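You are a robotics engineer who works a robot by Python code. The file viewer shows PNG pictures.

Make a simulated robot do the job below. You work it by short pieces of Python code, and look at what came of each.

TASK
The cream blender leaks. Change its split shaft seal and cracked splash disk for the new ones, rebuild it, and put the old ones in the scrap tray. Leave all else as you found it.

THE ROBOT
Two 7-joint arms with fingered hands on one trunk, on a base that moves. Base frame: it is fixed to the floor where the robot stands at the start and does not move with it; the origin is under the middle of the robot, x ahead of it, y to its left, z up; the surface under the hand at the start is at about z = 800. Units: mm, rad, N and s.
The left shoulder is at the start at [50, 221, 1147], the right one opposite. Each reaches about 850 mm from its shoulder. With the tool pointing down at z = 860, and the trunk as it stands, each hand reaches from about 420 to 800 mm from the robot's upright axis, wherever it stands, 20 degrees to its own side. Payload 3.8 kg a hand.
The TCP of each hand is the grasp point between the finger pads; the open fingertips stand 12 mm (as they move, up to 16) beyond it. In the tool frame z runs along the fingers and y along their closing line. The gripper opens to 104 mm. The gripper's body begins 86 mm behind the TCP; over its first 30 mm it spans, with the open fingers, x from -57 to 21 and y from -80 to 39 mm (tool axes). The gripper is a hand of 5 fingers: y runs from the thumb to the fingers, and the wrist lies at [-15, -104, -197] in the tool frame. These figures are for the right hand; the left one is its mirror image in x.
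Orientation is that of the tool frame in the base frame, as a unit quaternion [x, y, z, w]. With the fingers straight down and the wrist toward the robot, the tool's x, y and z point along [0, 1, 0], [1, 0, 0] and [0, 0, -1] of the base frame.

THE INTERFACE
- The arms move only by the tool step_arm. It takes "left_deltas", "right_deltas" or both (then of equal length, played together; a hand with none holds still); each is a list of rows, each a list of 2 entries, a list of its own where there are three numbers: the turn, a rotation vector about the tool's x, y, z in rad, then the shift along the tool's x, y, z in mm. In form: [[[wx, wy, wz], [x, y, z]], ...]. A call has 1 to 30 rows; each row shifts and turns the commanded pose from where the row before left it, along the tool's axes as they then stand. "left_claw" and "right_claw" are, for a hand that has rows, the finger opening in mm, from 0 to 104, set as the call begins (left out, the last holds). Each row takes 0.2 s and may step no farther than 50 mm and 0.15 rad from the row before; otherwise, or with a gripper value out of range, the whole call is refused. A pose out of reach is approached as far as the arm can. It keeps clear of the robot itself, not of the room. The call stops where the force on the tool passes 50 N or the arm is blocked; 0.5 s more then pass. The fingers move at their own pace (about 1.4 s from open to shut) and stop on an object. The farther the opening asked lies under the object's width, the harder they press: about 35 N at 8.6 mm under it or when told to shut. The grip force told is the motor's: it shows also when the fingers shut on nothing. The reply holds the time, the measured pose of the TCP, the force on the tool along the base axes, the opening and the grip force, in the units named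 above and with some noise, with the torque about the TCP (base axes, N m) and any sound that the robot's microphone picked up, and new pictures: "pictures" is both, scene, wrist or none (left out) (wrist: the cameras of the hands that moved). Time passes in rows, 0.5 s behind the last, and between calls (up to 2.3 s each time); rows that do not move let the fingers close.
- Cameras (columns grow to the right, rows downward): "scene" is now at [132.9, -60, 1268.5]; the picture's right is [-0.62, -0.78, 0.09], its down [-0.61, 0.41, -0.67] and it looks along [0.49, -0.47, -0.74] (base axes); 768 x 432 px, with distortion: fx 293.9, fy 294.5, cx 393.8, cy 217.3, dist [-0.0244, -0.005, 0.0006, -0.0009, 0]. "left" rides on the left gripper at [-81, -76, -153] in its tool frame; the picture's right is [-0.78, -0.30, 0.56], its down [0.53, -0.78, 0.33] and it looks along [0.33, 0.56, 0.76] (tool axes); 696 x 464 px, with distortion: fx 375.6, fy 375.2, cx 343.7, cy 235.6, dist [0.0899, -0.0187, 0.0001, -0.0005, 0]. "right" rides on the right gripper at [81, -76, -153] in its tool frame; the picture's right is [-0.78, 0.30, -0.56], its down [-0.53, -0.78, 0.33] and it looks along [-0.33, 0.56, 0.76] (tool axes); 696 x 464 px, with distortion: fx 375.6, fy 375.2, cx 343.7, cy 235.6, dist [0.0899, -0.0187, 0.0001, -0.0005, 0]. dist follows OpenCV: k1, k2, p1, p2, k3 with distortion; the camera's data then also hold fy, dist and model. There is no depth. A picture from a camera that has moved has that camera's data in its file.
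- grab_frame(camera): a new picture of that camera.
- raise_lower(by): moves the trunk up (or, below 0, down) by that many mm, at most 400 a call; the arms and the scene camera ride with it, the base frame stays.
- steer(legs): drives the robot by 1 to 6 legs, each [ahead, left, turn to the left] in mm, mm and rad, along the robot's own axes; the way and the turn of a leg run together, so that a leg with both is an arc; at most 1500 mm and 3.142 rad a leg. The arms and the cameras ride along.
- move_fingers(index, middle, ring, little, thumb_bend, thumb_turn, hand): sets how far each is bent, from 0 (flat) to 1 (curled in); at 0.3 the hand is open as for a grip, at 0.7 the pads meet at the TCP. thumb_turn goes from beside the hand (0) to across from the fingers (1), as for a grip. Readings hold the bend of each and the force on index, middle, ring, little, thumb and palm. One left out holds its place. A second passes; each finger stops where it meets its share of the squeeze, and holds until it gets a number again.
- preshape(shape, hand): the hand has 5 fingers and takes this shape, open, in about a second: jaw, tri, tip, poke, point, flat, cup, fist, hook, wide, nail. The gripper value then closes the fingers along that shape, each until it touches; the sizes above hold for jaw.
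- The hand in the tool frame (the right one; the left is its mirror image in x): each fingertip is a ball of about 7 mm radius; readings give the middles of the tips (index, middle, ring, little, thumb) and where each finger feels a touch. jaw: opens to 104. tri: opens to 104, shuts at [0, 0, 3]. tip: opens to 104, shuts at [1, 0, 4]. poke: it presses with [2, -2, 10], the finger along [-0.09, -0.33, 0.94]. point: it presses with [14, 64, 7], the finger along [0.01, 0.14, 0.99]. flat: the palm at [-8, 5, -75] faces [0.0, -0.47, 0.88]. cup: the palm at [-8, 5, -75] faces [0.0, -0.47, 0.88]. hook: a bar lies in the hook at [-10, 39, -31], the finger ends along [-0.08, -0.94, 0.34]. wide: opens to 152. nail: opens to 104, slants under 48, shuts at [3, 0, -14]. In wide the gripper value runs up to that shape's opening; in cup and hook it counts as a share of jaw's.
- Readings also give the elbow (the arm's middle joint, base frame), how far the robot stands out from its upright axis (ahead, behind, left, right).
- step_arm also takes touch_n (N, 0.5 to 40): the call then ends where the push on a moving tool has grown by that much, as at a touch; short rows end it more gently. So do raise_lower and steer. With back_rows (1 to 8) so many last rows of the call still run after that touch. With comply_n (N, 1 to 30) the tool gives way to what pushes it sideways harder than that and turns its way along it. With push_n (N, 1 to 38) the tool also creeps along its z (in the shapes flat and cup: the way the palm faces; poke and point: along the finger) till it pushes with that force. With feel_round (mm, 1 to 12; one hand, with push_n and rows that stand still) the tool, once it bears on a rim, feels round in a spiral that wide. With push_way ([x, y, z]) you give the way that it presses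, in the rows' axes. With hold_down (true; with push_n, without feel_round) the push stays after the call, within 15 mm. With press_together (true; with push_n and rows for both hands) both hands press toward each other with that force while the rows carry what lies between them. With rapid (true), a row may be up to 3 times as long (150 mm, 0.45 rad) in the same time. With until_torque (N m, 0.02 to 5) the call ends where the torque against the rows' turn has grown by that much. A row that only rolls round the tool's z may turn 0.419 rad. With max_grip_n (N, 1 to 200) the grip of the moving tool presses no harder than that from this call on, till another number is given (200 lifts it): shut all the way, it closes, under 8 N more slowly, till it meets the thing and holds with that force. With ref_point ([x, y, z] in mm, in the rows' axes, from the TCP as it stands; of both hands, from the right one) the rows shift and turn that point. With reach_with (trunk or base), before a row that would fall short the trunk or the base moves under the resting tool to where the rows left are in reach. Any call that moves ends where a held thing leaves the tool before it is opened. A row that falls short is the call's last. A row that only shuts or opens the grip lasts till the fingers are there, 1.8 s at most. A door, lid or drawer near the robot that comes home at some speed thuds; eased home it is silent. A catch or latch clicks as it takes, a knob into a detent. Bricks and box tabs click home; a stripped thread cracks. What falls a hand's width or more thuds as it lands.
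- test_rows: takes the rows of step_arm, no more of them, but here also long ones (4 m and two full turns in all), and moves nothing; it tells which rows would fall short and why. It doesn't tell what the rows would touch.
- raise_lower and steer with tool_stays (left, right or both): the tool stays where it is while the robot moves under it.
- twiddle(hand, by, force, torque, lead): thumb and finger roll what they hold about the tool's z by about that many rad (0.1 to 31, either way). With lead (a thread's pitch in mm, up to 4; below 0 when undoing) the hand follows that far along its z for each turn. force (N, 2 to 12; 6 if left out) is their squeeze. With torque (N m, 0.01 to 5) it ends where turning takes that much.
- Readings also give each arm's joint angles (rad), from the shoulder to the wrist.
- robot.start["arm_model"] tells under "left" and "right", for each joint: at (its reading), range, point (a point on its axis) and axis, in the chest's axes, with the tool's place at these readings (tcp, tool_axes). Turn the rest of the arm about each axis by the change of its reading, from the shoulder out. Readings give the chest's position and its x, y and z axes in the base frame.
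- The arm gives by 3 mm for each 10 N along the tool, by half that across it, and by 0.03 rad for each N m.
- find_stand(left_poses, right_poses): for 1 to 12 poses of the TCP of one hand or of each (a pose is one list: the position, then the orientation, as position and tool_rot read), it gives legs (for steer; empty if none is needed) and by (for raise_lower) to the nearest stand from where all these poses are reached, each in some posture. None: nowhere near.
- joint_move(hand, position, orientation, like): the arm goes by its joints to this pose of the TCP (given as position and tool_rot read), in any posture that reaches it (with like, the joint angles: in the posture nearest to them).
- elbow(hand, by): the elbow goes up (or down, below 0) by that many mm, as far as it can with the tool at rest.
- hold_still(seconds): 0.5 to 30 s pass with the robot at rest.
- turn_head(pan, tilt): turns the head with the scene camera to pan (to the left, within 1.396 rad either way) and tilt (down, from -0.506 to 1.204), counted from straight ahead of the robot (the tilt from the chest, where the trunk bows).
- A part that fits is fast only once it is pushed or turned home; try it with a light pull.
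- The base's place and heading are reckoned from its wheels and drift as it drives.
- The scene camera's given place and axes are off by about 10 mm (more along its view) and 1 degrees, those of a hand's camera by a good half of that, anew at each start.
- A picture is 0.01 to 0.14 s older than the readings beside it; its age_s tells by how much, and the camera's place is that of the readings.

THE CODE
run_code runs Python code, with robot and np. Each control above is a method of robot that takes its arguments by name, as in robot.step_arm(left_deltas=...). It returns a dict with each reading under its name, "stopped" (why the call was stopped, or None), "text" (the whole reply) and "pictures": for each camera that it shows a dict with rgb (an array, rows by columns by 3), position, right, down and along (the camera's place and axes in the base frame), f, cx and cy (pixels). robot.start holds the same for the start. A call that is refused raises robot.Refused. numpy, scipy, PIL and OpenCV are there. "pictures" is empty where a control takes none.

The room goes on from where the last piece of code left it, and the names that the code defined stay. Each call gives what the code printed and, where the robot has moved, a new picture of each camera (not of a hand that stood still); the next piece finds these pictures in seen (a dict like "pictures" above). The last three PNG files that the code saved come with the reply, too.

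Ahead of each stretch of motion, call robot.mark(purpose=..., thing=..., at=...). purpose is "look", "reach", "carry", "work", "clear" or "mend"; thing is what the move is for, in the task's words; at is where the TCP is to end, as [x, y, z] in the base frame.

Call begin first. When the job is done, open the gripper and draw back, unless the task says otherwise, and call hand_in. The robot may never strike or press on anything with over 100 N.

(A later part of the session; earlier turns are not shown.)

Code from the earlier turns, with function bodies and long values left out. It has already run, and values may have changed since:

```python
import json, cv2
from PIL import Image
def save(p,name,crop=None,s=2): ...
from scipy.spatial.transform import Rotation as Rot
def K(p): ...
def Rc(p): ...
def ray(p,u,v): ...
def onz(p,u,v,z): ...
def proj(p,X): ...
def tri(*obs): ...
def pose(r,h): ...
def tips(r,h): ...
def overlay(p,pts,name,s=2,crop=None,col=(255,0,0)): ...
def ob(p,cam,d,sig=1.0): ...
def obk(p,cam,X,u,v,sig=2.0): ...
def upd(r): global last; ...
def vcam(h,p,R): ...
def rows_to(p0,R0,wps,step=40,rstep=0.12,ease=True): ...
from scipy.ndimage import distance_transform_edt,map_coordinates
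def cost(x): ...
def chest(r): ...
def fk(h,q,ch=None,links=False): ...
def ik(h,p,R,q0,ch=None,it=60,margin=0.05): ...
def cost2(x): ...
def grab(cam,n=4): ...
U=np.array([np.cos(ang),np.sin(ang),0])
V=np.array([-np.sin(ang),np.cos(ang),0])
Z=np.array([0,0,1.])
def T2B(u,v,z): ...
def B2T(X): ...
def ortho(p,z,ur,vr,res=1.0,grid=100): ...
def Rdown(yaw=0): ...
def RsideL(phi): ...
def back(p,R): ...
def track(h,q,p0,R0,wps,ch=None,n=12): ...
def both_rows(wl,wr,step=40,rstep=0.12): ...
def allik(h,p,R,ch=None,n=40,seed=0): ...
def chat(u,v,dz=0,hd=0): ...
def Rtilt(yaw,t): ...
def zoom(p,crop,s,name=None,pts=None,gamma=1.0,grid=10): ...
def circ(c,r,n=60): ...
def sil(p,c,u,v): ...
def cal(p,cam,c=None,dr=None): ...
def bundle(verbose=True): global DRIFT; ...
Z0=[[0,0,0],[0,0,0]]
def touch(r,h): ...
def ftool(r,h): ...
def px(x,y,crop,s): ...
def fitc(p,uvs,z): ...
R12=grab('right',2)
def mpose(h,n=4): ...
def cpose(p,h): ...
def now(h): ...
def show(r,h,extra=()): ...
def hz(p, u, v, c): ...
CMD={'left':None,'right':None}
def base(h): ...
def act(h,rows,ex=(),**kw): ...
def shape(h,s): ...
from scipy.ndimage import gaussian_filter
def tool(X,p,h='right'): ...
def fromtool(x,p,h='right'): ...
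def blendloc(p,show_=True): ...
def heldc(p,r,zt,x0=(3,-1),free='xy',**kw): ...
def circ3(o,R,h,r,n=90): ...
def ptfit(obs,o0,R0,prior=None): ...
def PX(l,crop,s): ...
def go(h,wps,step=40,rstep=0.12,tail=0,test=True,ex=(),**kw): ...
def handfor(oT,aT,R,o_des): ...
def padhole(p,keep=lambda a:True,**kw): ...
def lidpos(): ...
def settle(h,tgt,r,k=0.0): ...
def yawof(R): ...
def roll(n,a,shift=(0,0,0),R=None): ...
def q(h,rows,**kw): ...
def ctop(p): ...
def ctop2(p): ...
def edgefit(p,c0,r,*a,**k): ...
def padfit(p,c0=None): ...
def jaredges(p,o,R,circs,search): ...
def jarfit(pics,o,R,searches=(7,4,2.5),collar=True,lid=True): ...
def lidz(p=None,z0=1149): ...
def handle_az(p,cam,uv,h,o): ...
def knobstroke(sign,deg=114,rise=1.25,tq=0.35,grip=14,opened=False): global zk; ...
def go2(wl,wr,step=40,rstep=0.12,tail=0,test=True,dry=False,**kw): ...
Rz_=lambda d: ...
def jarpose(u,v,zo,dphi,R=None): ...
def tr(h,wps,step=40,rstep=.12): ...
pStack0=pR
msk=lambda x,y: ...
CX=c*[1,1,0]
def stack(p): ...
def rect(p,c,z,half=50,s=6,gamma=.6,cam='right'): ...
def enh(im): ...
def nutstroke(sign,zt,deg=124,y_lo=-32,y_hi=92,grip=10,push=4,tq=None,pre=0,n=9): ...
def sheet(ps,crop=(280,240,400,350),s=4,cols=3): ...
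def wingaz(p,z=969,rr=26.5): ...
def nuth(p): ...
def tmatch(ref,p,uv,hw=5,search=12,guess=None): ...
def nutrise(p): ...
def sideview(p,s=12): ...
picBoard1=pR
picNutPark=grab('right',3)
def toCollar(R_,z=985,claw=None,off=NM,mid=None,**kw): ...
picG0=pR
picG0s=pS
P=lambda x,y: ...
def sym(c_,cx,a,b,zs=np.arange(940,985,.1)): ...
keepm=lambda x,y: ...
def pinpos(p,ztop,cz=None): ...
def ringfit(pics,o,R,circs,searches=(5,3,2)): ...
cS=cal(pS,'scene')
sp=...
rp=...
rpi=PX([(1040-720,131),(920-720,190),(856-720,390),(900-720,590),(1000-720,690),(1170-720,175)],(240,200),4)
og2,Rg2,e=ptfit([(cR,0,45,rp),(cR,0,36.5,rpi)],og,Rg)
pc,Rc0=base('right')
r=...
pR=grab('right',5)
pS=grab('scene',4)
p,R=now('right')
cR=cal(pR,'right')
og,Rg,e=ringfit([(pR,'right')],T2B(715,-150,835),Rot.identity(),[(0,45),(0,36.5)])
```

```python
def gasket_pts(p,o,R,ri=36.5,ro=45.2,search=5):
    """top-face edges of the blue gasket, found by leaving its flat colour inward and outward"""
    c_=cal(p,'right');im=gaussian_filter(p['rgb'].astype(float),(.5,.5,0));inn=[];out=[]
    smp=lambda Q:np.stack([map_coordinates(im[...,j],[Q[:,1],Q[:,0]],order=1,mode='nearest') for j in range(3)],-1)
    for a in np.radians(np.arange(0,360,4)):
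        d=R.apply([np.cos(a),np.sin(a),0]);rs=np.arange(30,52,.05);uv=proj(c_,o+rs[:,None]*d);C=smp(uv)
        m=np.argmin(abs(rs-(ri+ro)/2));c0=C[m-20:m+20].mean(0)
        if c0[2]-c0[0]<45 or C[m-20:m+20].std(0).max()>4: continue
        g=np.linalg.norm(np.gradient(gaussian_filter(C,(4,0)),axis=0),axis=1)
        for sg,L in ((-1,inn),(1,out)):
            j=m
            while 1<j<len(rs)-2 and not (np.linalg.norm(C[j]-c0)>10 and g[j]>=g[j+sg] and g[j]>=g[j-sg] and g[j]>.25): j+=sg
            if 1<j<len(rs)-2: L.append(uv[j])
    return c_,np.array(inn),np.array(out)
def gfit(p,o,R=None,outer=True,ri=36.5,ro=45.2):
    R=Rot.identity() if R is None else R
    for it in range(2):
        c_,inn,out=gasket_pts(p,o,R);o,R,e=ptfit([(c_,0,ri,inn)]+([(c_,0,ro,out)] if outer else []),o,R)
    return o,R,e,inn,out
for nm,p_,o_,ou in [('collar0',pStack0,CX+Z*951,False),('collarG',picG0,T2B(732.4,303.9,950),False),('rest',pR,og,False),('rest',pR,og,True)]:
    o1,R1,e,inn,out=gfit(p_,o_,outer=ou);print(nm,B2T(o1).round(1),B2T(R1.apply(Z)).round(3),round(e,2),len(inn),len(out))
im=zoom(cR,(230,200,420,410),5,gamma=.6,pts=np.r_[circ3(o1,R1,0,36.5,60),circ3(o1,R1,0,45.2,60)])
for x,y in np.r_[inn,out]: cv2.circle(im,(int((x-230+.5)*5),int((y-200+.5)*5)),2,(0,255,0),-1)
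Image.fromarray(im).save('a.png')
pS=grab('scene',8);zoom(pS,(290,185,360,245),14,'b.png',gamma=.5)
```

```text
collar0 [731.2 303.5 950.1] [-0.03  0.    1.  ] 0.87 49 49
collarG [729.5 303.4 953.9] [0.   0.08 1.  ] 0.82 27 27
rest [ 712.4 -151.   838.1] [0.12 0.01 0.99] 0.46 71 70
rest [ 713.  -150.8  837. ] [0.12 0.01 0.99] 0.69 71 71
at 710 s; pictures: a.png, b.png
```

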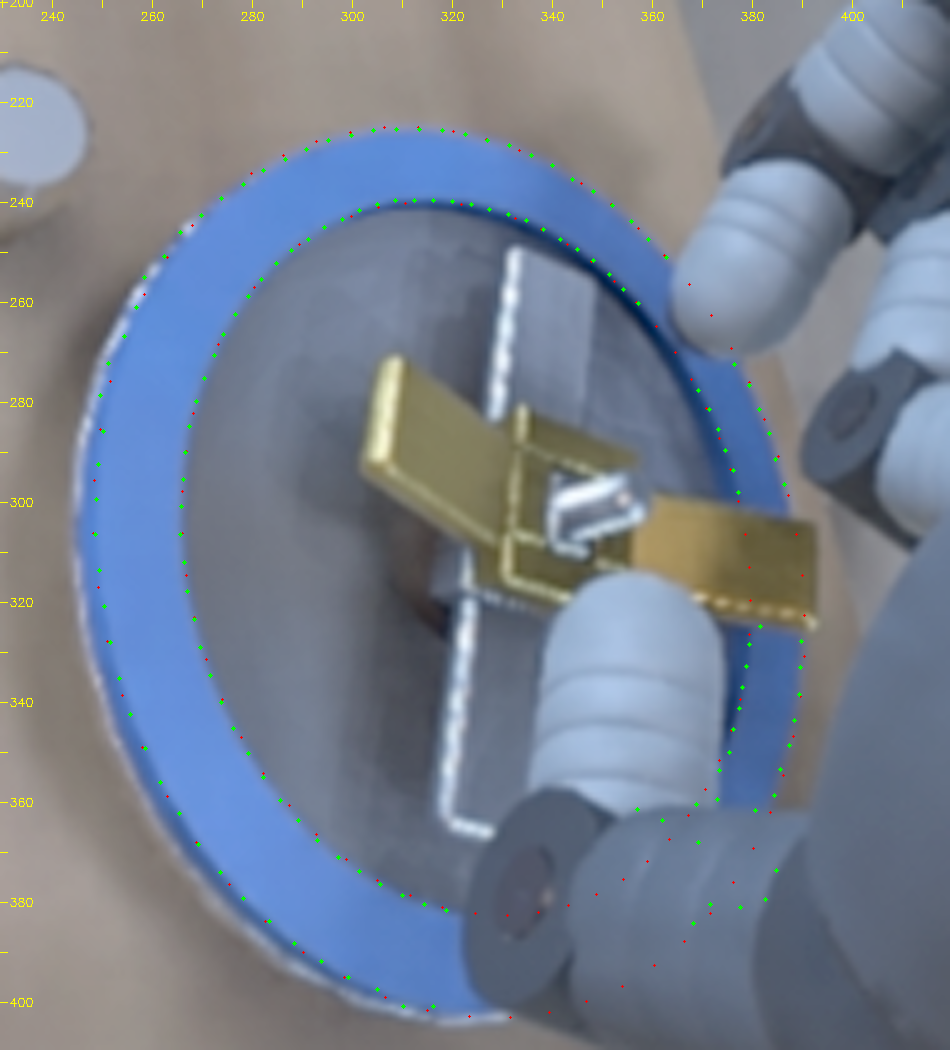

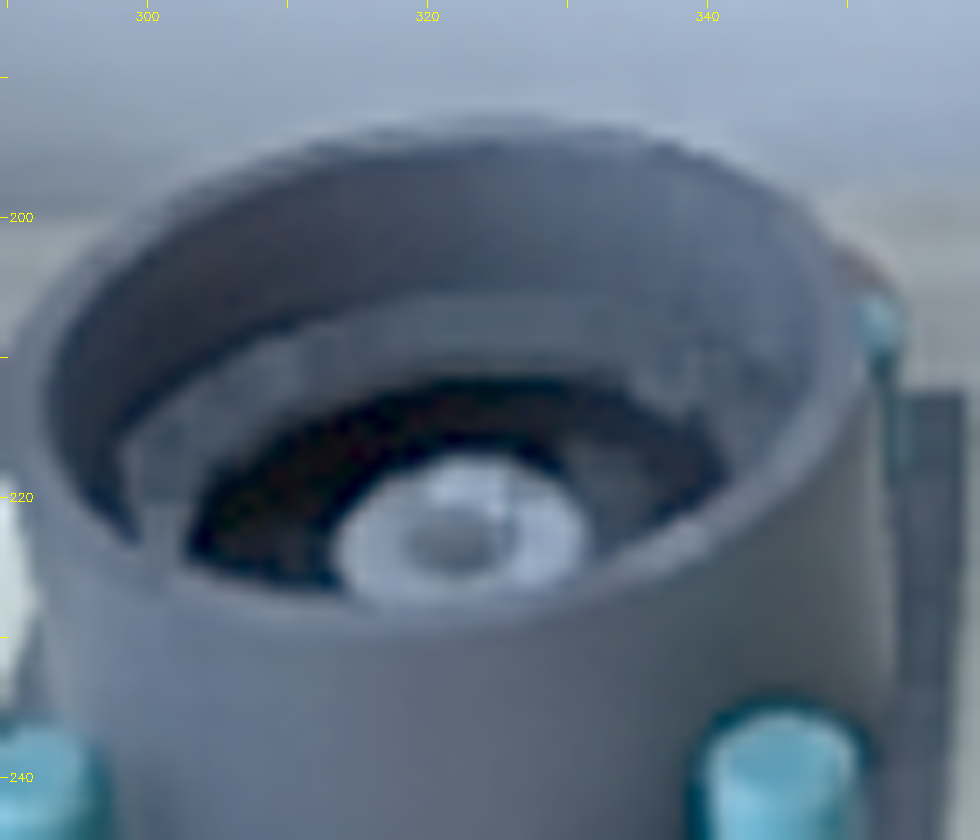

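```python
og,Rg=o1,R1;nrm=Rg.apply(Z)
def onplane(c_,uv,o,n):
    a,d=ray(c_,*uv);return a+d*((o-a)@n)/(d@n)
P=lambda x,y:px(x,y,(230,200),5)
for h in (9,10,11,12):
    pts=[onplane(cR,P(*a),og+nrm*h,nrm) for a in [(522,405),(507,582),(640,457)]]
    c=(pts[1]+pts[2])/2;d=pts[0]-pts[1];print(h,B2T(c).round(1),'off axis',B2T(c-og-nrm*h).round(1),'az',np.degrees(np.arctan2(d@V,d@U)).round(1),np.linalg.norm(d).round(1),np.linalg.norm(pts[2]-pts[0]).round(1))
a,b=[onplane(cR,P(*a),og+nrm*3,nrm) for a in [(514,248),(445,820)]];d=a-b;print('silver az',np.degrees(np.arctan2(d@V,d@U)),np.linalg.norm(d))
hs=np.arange(10,30,.05);dd=np.linalg.norm(proj(cR,og+hs[:,None]*nrm)-P(630,497),axis=1);print('pin',hs[dd.argmin()],dd.min())
```

```text
9 [ 717.2 -151.5  845.5] off axis [ 3.2 -0.7 -0.4] az 64.7 18.4 16.1
10 [ 716.5 -151.5  846.6] off axis [ 2.3 -0.8 -0.3] az 64.7 18.3 16.0
11 [ 715.7 -151.5  847.7] off axis [ 1.4 -0.8 -0.2] az 64.7 18.1 15.9
12 [ 714.9 -151.6  848.8] off axis [ 0.5 -0.9 -0.1] az 64.7 18.0 15.8
silver az 62.85171877609021 60.44312785891041
pin 20.750000000000153 1.4385425798444476
at 710 s; pictures: none, as the robot has not moved
```

```python
GH=T2B(715.3,-151.5,848.3);R64=Rdown(64);NM=np.array([2.4,-0.4,0])
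tg=GH*[1,1,0]+Z*838.8-R64.apply(NM)
robot.mark(purpose='reach',thing='upper gold blade',at=list(map(float,tg)))
CMD['right']=None;picG1=pR
r=go('right',[(tg+Z*8,R64),(tg,R64)],step=3,rstep=.08,tail=1,touch_n=2,ex=['finger forces','fingertips'])
pR=grab('right',4);cR=cal(pR,'right')
o1,R1,e,inn,out=gfit(pR,og,Rg);print(B2T(o1).round(1),B2T(R1.apply(Z)).round(3),round(e,2),'hub in tool',tool(GH+o1-og,pR).round(1))
zoom(cR,(290,230,420,360),8,'a.png',gamma=.6,pts=[GH+o1-og+R64.apply([a,b,0]) for a in (-8,8) for b in (-9,9)])
```

```text
t 711.9 stopped: None | T [ 716.6 -151.6  840.1] F [-0.6  0.3 -0.3] M [ 0.02  0.01 -0.03] w 26.2 g 0.1 finger forces=[0.0, 0.1, 0.1, 0.1, 0.0, 0.0] fingertips=[[2.4, 19.8, -13.9], [-7.0, -4.4, -48.1], [-24.9, -7.4, -54.7], [-36.0, -7.1, -62.2], [2.4, -20.6, -14.8]]
   > stops so far: 1
[ 713.2 -150.5  835.8] [ 0.12 -0.    0.99] 0.81 hub in tool [ 1.2 -0.1 -7.1]
at 712 s; pictures: scene, right, a.png
```

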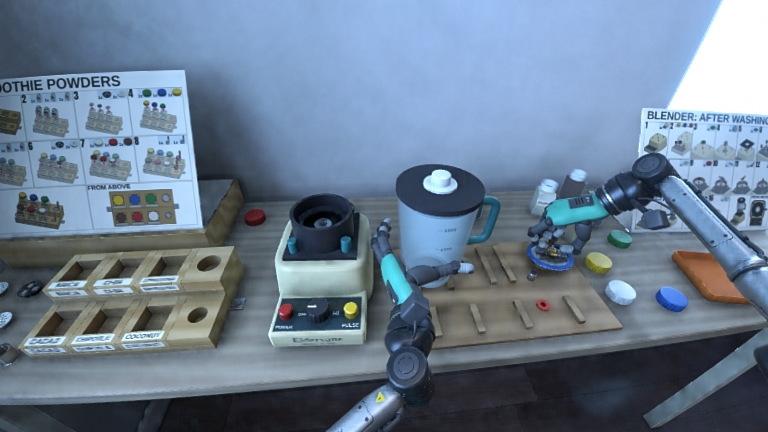

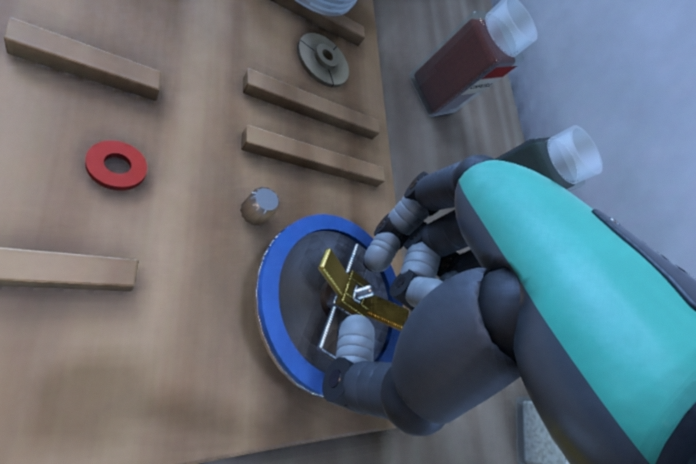

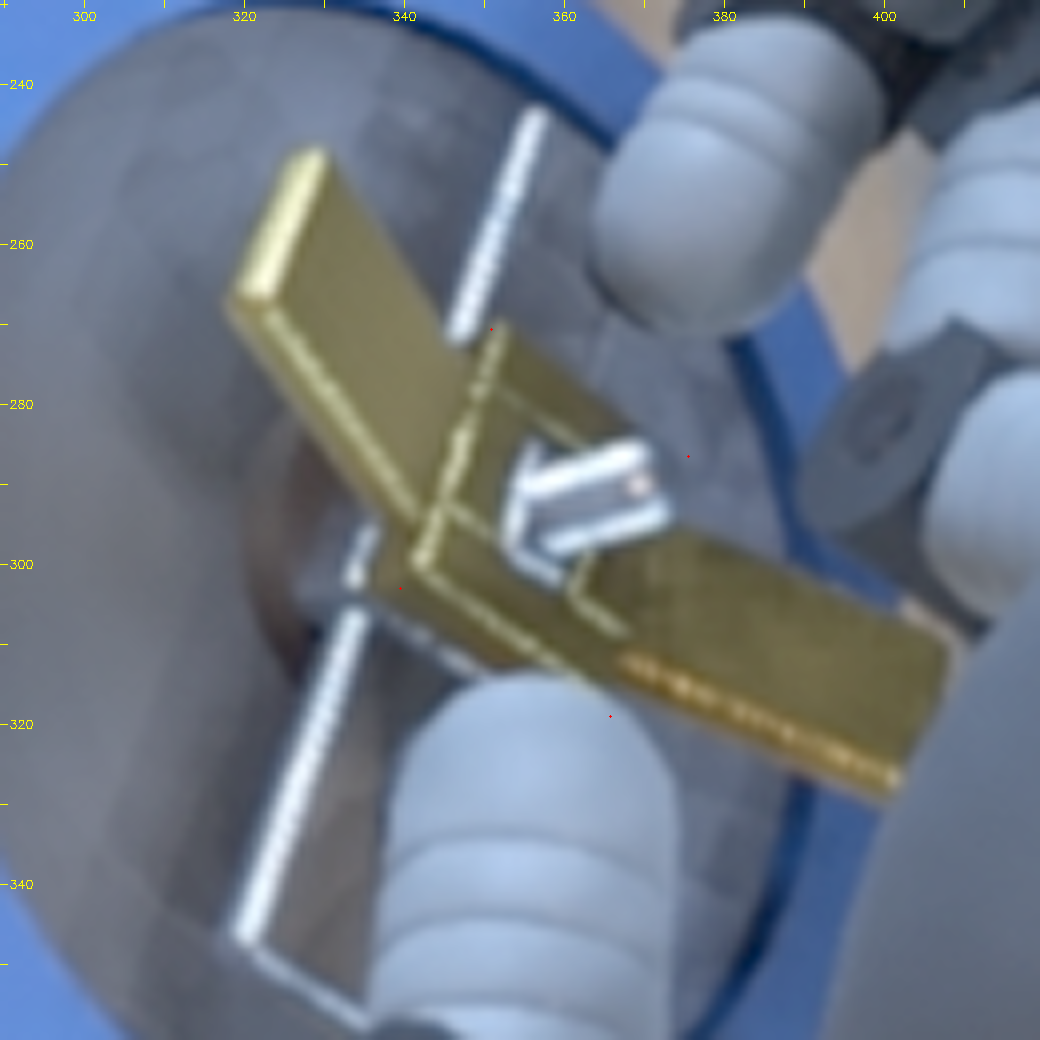

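```python
r=act('right',[[[0,0,0],[-0.3,0.1,1.2]]]*2,touch_n=2)
r=act('right',[Z0]*4,claw=0,max_grip_n=7,ex=['finger forces']);print(touch(r,'right'))
pG=grab('right',3)
robot.mark(purpose='work',thing='blade plate',at=list(map(float,tg+T2B(3,0,-4))))
d=R64.inv().apply(U*0.7+V*0.1)
r=act('right',[[[0,0,0],list(map(float,d))]]*4+[Z0]*2,push_n=1.5,ex=['finger forces']);print(touch(r,'right'))
pR=grab('right',4);cR=cal(pR,'right')
for p_ in (pG,pR):
    o1,R1,e,inn,out=gfit(p_,og,Rg);print(B2T(o1).round(1),B2T(R1.apply(Z)).round(3),round(e,2),tool(o1,p_).round(1))
sheet([pG,pR],crop=(240,200,420,410),s=4,cols=2)
```

```text
t 712.6 stopped: None | T [ 717.6 -152.7  836.7] F [-0.   0.5 -0.7] M [ 0.01 -0.03  0.  ] w 26.2 g 0.0 
   > stops so far: 1
t 714.4 stopped: None | T [ 719.3 -151.8  837.5] F [0.4 1.4 2.9] M [-0.03  0.01  0.02] w 12.3 g 7.0 finger forces=[7.1, 0.1, 0.1, 0.0, 6.5, 0.0]
   > stops so far: 1
['right_touch: [[0.3, 7.7, -8.9], -, -, -, [0.3, -10.2, -8.8]]']
t 715.8 stopped: None | T [ 720.9 -153.8  837.9] F [-0.9 -0.2  1.6] M [0.01 0.03 0.01] w 12.3 g 7.4 finger forces=[6.3, 0.0, 0.1, 0.1, 6.5, 0.1]
   > stops so far: 1
['right_touch: [[-0.1, 8.3, -9.1], -, -, -, [0.1, -10.1, -9.0]]']
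[ 715.7 -150.6  834.7] [ 0.11 -0.01  0.99] 0.63 [ 3.7 -0.6  2.8]
[ 717.  -152.6  834.1] [ 0.12 -0.01  0.99] 0.68 [ 4.  -0.6  3.8]
at 716 s; pictures: scene, right, a.png
```

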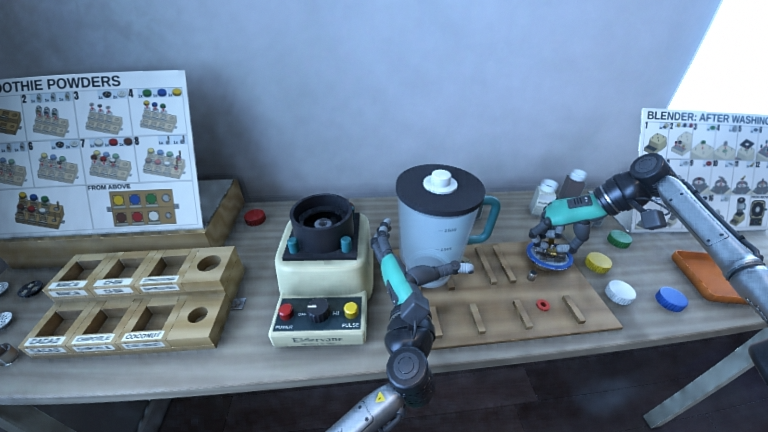

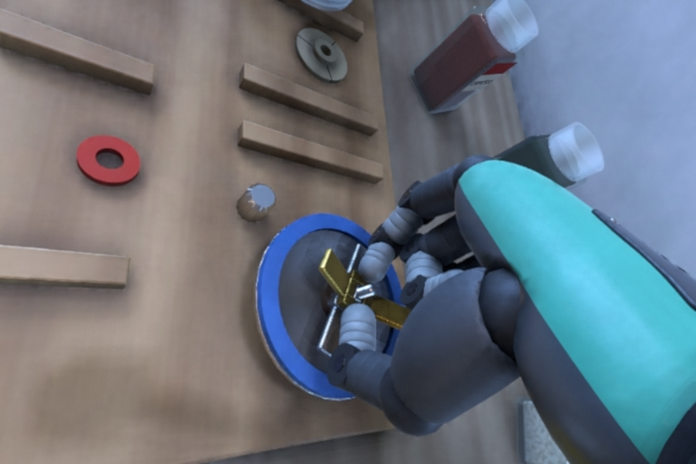

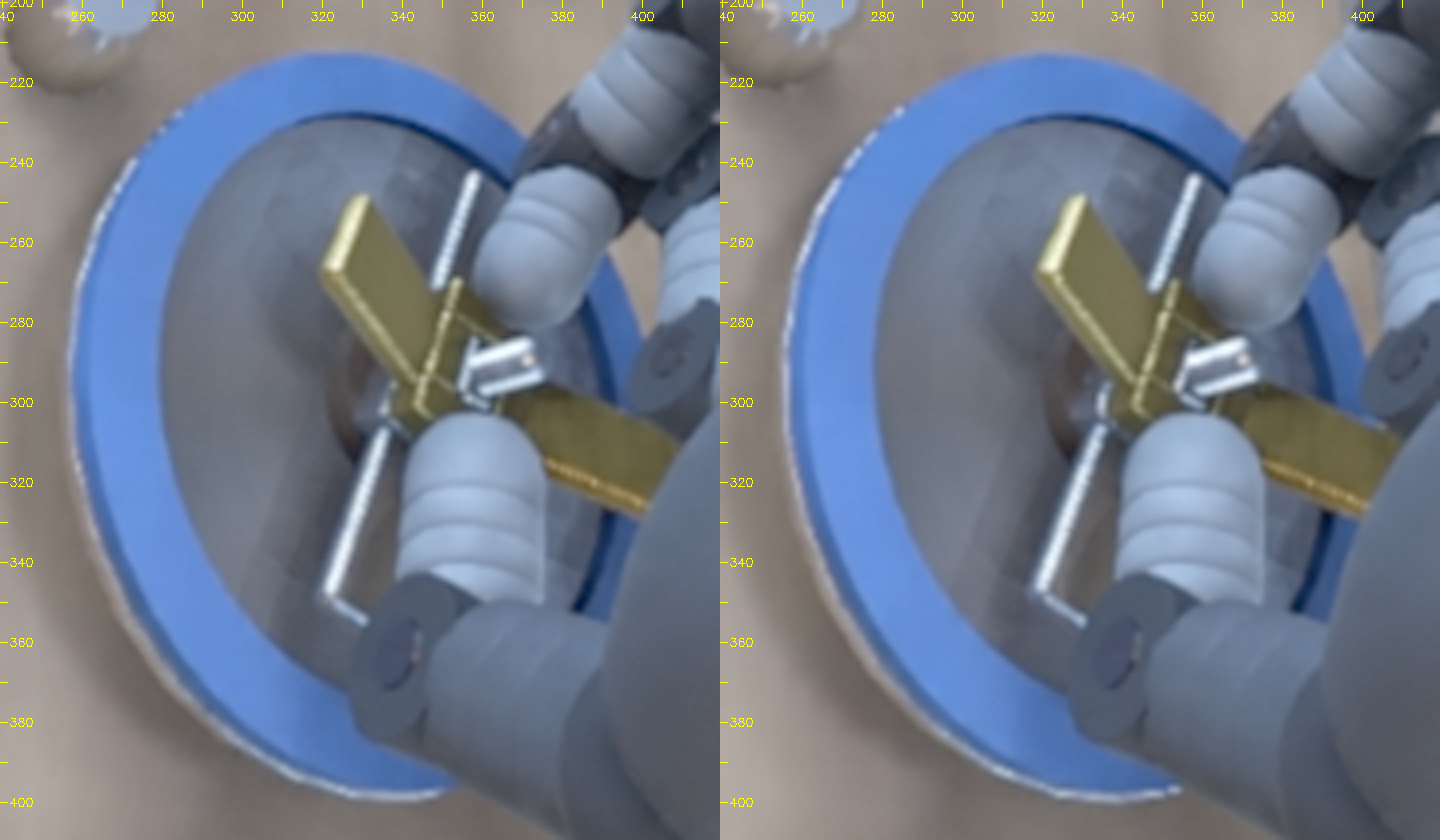

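```python
ims=[]
for nm in ['R12','R14','R16','R18','R19','R23','R54','R57']:
    p_=globals()[nm]
    try:
        c_=cal(p_,'right');uv=proj(c_,T2B(733,305,932)) if nm not in('R23',) else np.array([345,295.])
        uv=np.clip(uv,[45,45],[650,418]).astype(int)
        im=zoom(p_,(uv[0]-45,uv[1]-45,uv[0]+45,uv[1]+45),4,gamma=.6);cv2.putText(im,nm,(150,350),0,.7,(255,0,0),2);ims.append(im)
    except Exception as e: print(nm,e)
Image.fromarray(np.vstack([np.hstack(ims[:4]),np.hstack(ims[4:8])])).save('a.png')
pS=grab('scene',8);zoom(cal(pS,'scene'),(515,225,585,290),15,'b.png',gamma=.6)
pL=grab('left',6);cL=cal(pL,'left');print(proj(cL,T2B(716,-150,830)));uv=proj(cL,T2B(716,-150,830)).astype(int)
zoom(pL,(uv[0]-60,max(0,uv[1]-60),uv[0]+60,min(464,uv[1]+60)),8,'c.png',gamma=.8)
```

```text
[471.91 665.64]
Traceback (most recent call last):
  File "code148", line 12, in <module>
    zoom(pL,(uv[0]-60,max(0,uv[1]-60),uv[0]+60,min(464,uv[1]+60)),8,'c.png',gamma=.8)
    ~~~~^^^^^^^^^^^^^^^^^^^^^^^^^^^^^^^^^^^^^^^^^^^^^^^^^^^^^^^^^^^^^^^^^^^^^^^^^^^^^
  File "code16", line 5, in zoom
    im=cv2.resize(im,None,fx=s,fy=s,interpolation=cv2.INTER_CUBIC).copy()
       ~~~~~~~~~~^^^^^^^^^^^^^^^^^^^^^^^^^^^^^^^^^^^^^^^^^^^^^^^^^
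cv2.error: OpenCV(4.12.0) /io/opencv/modules/imgproc/src/resize.cpp:4208: error: (-215:Assertion failed) !ssize.empty() in function 'resize'
at 716 s; pictures: a.png, b.png
```

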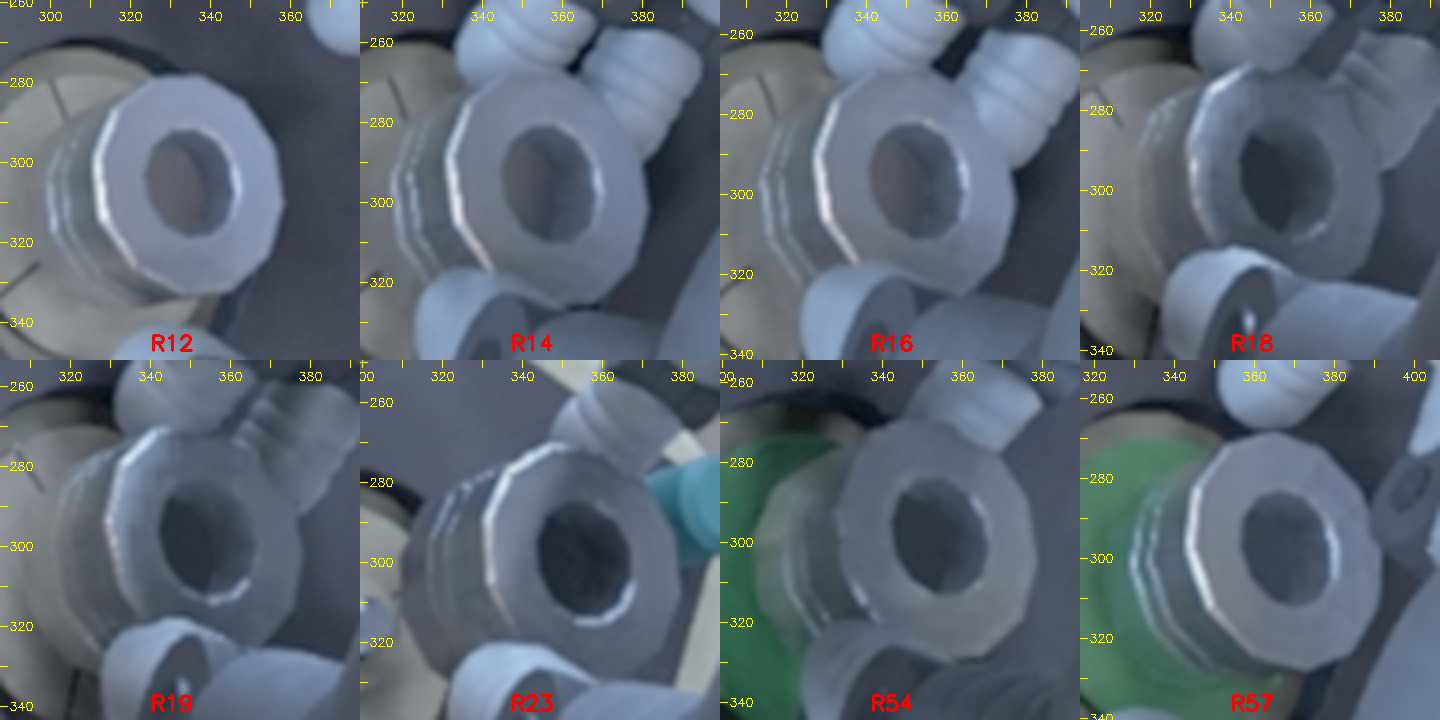

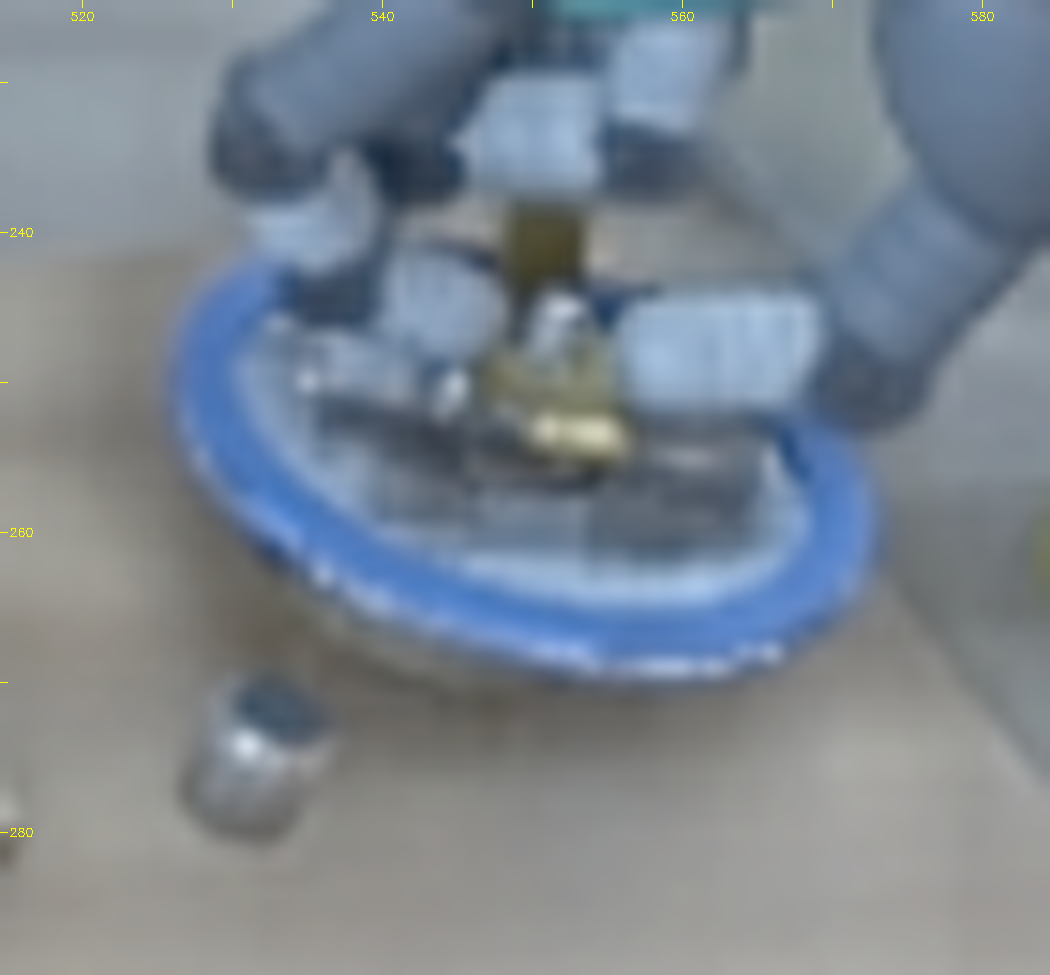

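```python
pR=grab('right',6);cR=cal(pR,'right')
def sealc(p,guess=T2B(613.4,-89,814)):
    c_=cal(p,'right');c,rr,e,n=edgefit(c_,guess,5.1,'xy',search=6,n=60);c,rr,e,n=edgefit(c_,c,11.35,'xy',search=3,n=90);c,rr,e,n=edgefit(c_,c,11.35,'xy',search=2,n=90);return c,e,n
s1=sealc(picBoard1);print('board1 seal',B2T(s1[0]).round(2),s1[1:])
for nm,p_ in (('rest0',picG1),('now',pR)):
    s=sealc(p_);o1,R1,e,inn,out=gfit(p_,og,Rg)
    c_=cal(p_,'right');nt=edgefit(c_,T2B(679,-98,828),6.2,'xy',search=5,n=60);nt=edgefit(c_,nt[0],6.2,'xy',search=2,n=60)
    print(nm,'seal',B2T(s[0]).round(2),s[1:],'nut',B2T(nt[0]).round(2),nt[2:],'plate',B2T(o1).round(1),B2T(R1.apply(Z)).round(3))
# ring rest in the pictures taken before the plate came
for nm,p_ in (('b1',picBoard1),('nutpark',picNutPark)):
    c_=cal(p_,'right');print(nm,B2T(sealc(p_)[0]).round(2),proj(c_,T2B(716,-150,829)))
r=robot.grab_frame(camera='right')
Image.fromarray(cv2.resize(picNutPark['rgb'],None,fx=2,fy=2,interpolation=cv2.INTER_CUBIC)).save('a.png')
zoom(pR,(230,170,420,420),4,'b.png',gamma=.6)
```

```text
board1 seal [613.36 -89.   814.  ] (0.15011338586120804, 84)
rest0 seal [612.47 -89.14 814.  ] (0.1763354469295242, 88) nut [676.72 -99.22 828.  ] (0.17484345174844818, 49) plate [ 712.8 -150.9  837.3] [0.12 0.01 0.99]
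now seal [613.49 -91.08 814.  ] (0.17910063267781368, 85) nut [ 677.73 -101.45  828.  ] (0.21651523778681908, 43) plate [ 717.5 -152.3  833.7] [ 0.11 -0.01  0.99]
b1 [613.36 -89.   814.  ] [413.76 373.63]
nutpark [613.21 -88.97 814.  ] [444.39 373.19]
at 716 s; pictures: a.png, b.png
```

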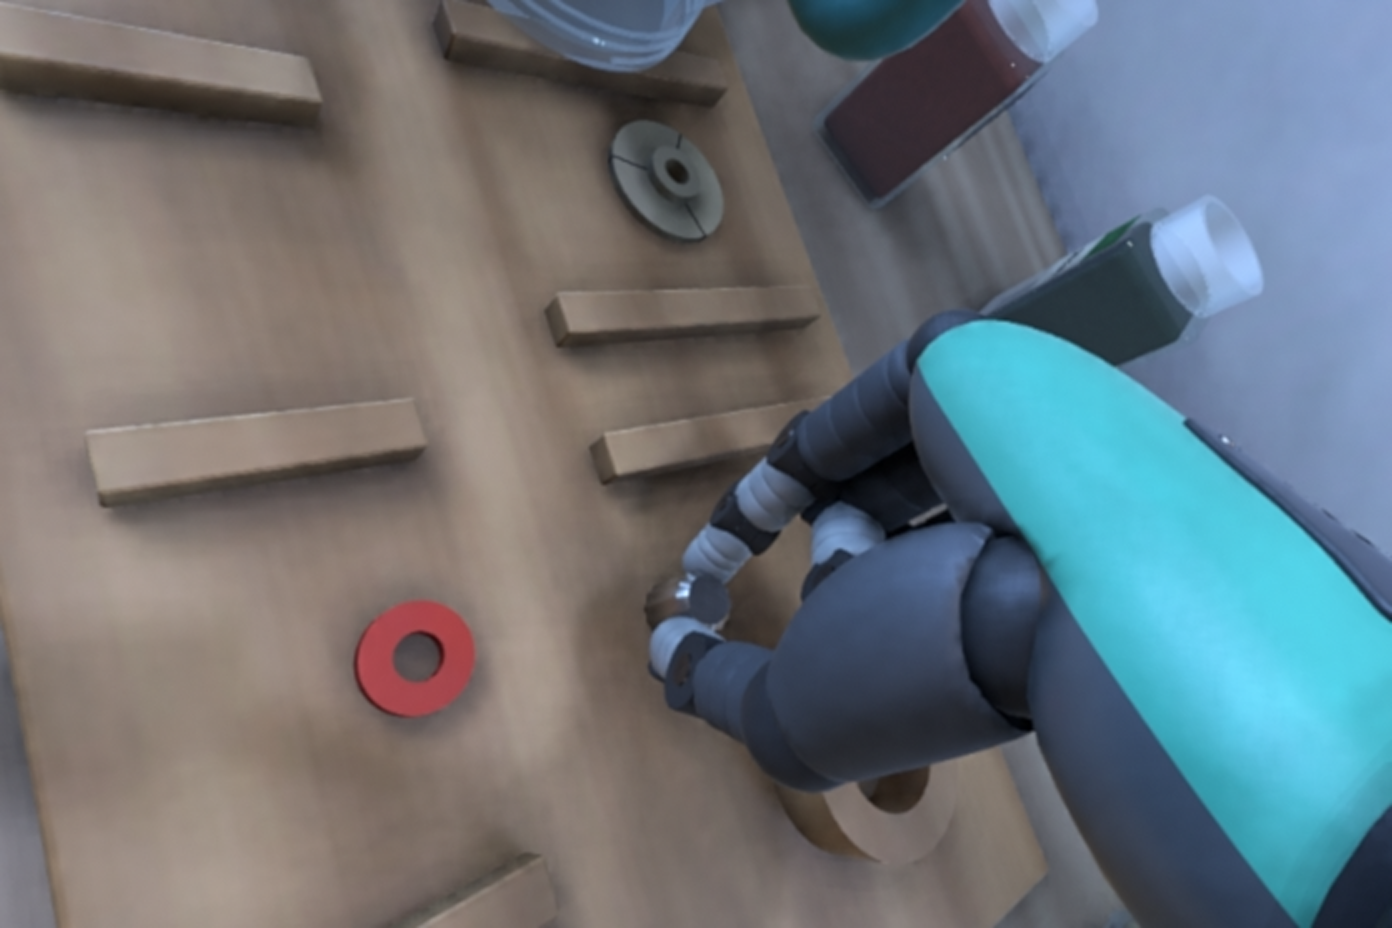

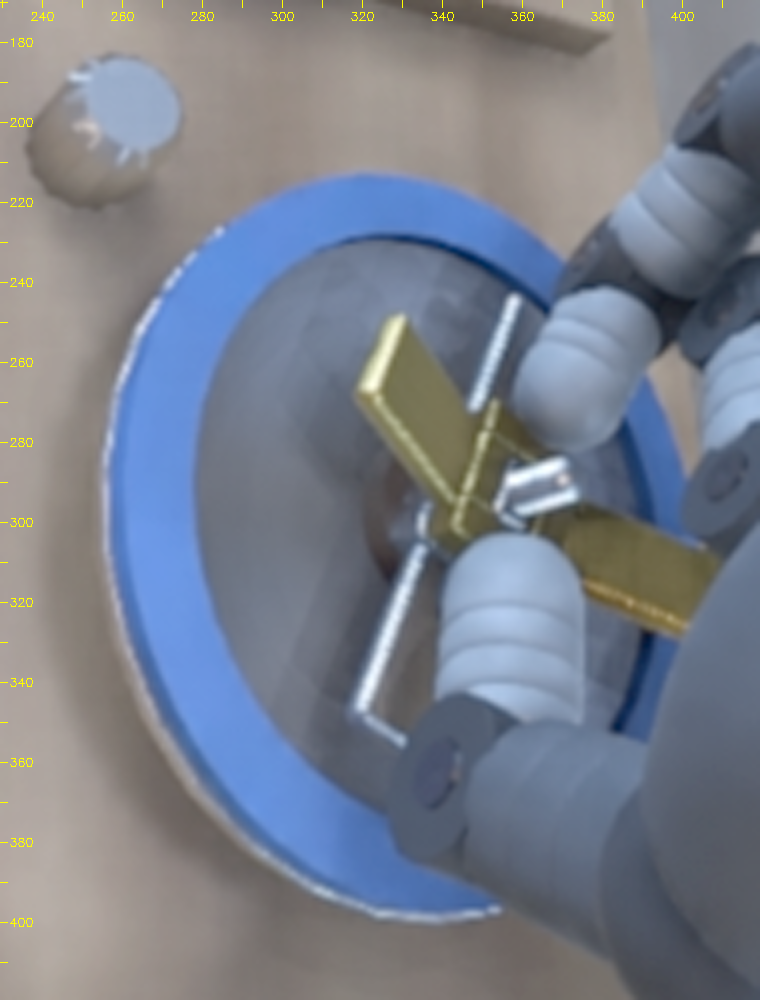

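```python
pS=grab('scene',8);cS=cal(pS,'scene')
ax0=T2B(733,304.3,0)
off=np.array([0.,0.])
c,rr,e,n=edgefit(cS,ax0+Z*965,51.5,'xy',search=2,keep=lambda a:a<80 or a>280);print('collar',B2T(c).round(1),e,n);ax1=c*[1,1,0]
for z in (930,935,940,943,946,949): print(z,'axis',proj(cS,ax1+Z*z).round(1),'far wall',proj(cS,ax1+Z*z+U*46).round(1))
c12=cal(R12,'right')
for z in (931,934,937):
    a_=edgefit(c12,T2B(733,305,z),6,'xyr',search=5,n=60);print(z,'socket',B2T(a_[0]).round(1),a_[1:])
zoom(R12,(295,270,365,340),14,'a.png',gamma=.6)
cn=cal(picNutPark,'right')
pts=np.r_[circ(T2B(716.3,-150.2,829),26.3,60),circ(T2B(716.3,-150.2,829),14.5,40),circ(T2B(716.3,-150.2,810.5),26.3,60),circ(T2B(716.3,-150.2,810.5),14.5,40)]
zoom(cn,(375,360,490,445),10,'b.png',gamma=.6,pts=pts)
zoom(cal(picG0s,'scene'),(525,240,565,278),25,'c.png',gamma=.6,pts=pts)
```

```text
collar [731.9 302.7 965. ] 0.20776116370686895 20
930 axis [323.8 225.8] far wall [325.4 210.3]
935 axis [323.4 223.6] far wall [325.1 208.2]
940 axis [323.  221.4] far wall [324.8 206.1]
943 axis [322.8 220.1] far wall [324.6 204.8]
946 axis [322.6 218.7] far wall [324.4 203.4]
949 axis [322.4 217.4] far wall [324.2 202.1]
931 socket [734.3 303.6 931. ] (np.float64(7.274998284422577), 0.17321198038088798, 59)
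934 socket [732.7 304.8 934. ] (np.float64(7.1474674313324815), 0.17624937497393006, 59)
937 socket [731.1 306.  937. ] (np.float64(7.026090187318571), 0.17536557786885143, 58)
at 716 s; pictures: a.png, b.png, c.png
```

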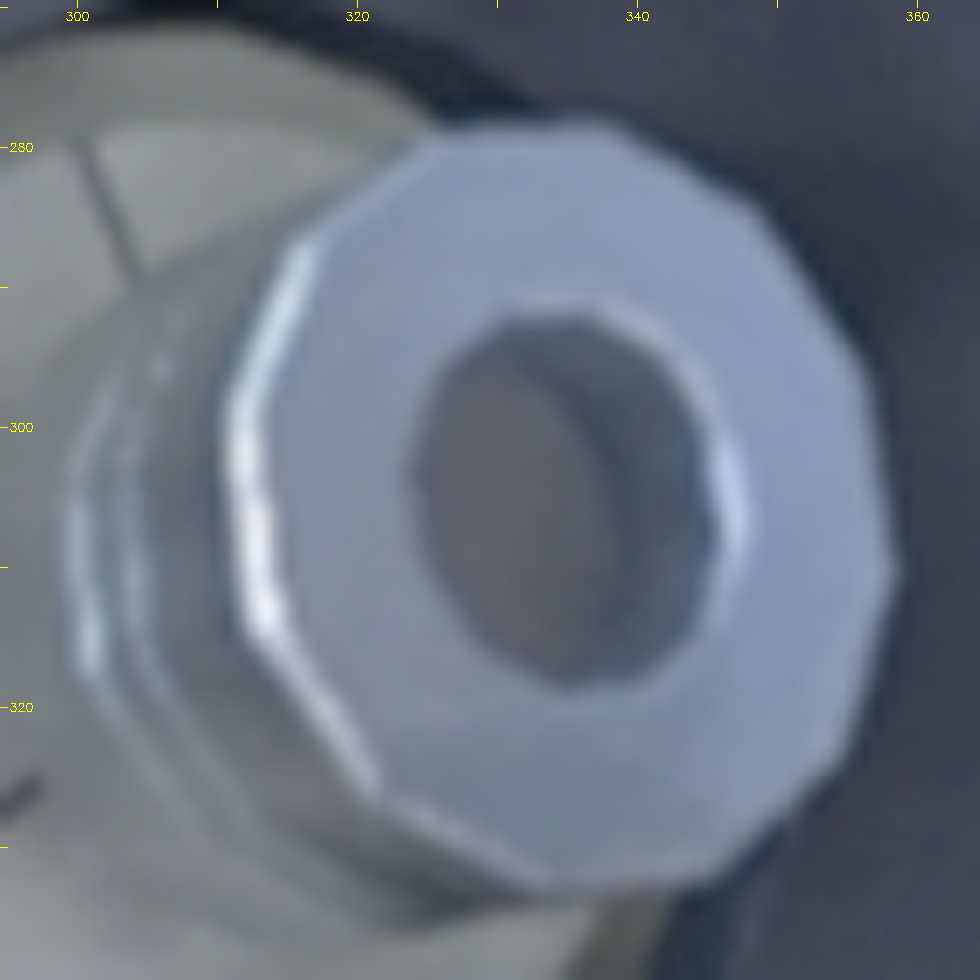

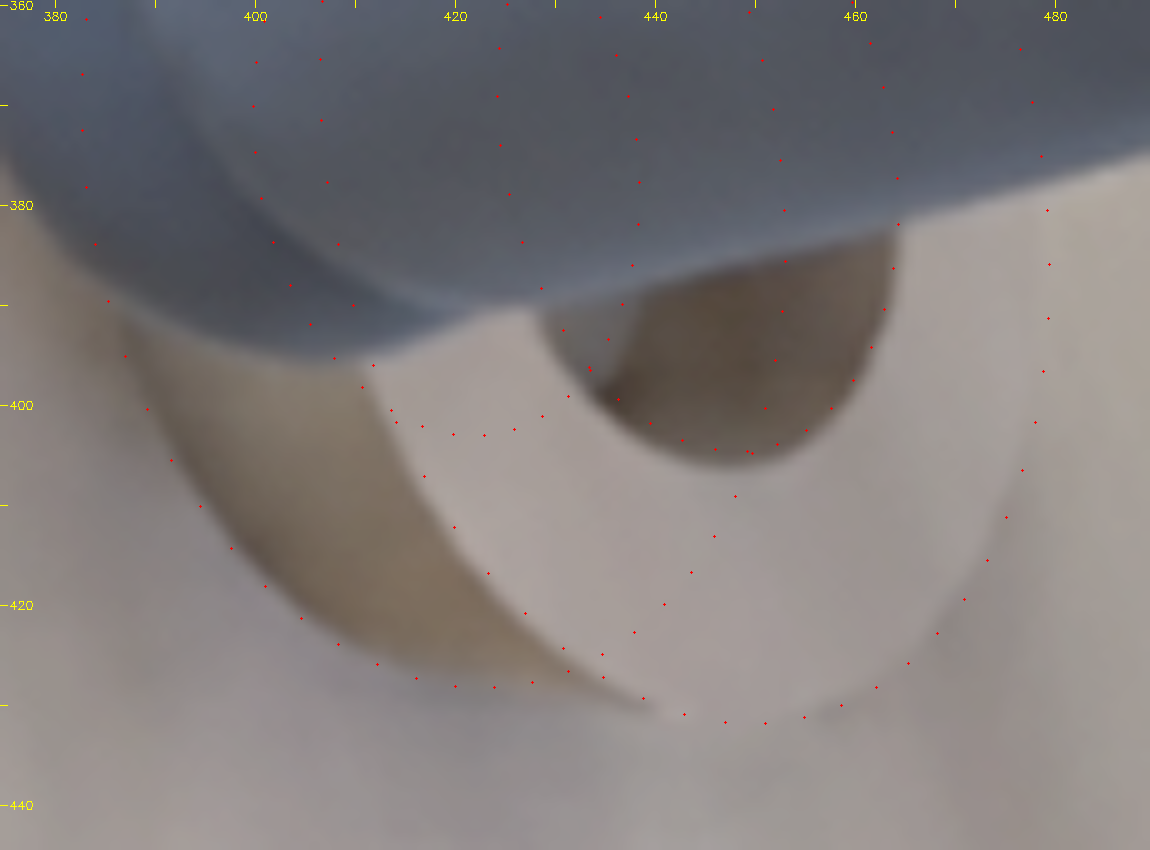

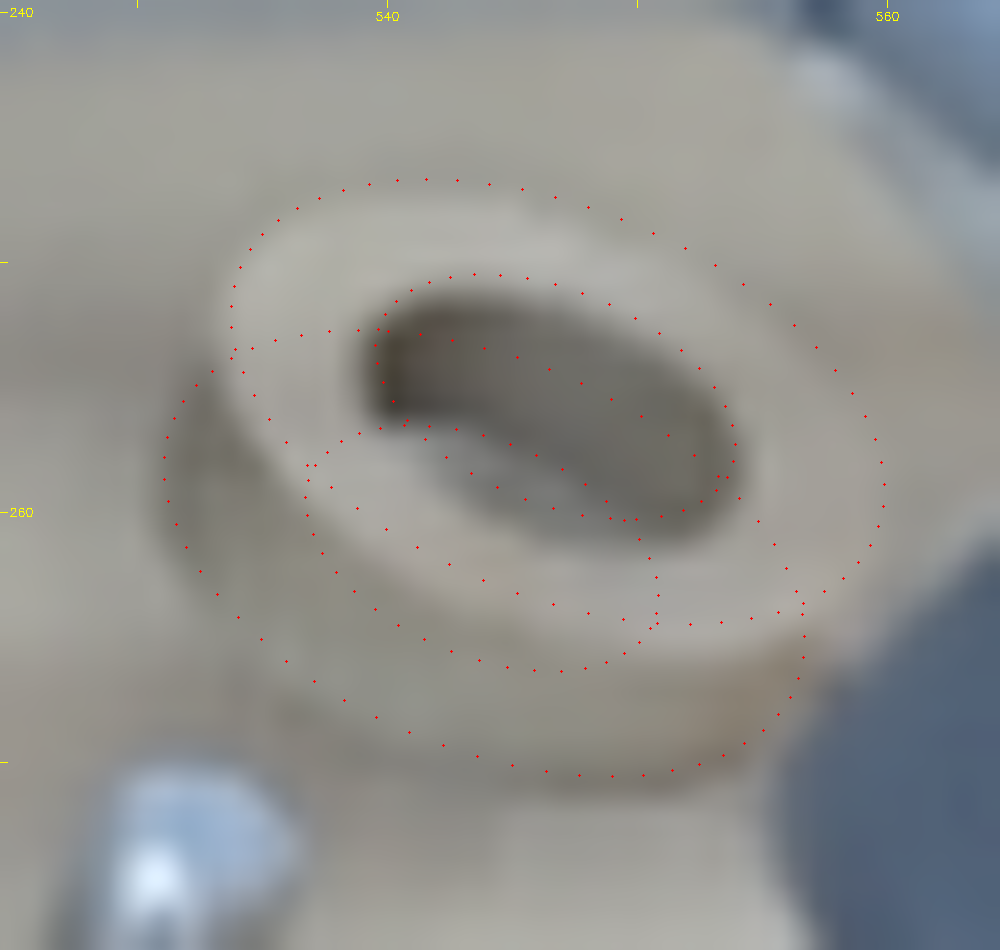

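```python
def platepose(p,o=None,R=None):
    o1,R1,e,inn,out=gfit(p,og if o is None else o,Rg if R is None else R);s=sealc(p)[0];d=(T2B(613.4,-89,814)-s)
    return o1,R1,'plate %s (registered %s) n %s e %.2f'%(B2T(o1).round(1),B2T(o1+d).round(1),B2T(R1.apply(Z)).round(3),e)
d=R64.inv().apply(U*0.7)
r=act('right',[[[0,0,0],list(map(float,d))]]*3+[Z0]*3,push_n=2.5,ex=['finger forces']);print(touch(r,'right'))
pR=grab('right',4);o1,R1,txt=platepose(pR);print(txt)
pS=grab('scene',4);zoom(cal(pS,'scene'),(515,225,585,290),12,'b.png',gamma=.6)
zoom(pR,(230,170,420,420),4,'a.png',gamma=.6)
```

```text
t 717.2 stopped: None | T [ 722.1 -150.7  835.9] F [ 0.2 -0.4  0.9] M [-0.02 -0.01 -0.02] w 12.2 g 7.2 finger forces=[6.0, 0.1, 0.0, 0.1, 6.5, 0.1]
   > stops so far: 1
['right_touch: [[-1.7, 7.9, -8.1], -, -, -, [0.2, -9.4, -8.2]]']
plate [ 719.7 -150.   828.8] (registered [ 720.6 -150.8  828.8]) n [ 0.04 -0.05  1.  ] e 0.72
at 717 s; pictures: scene, b.png, a.png
```

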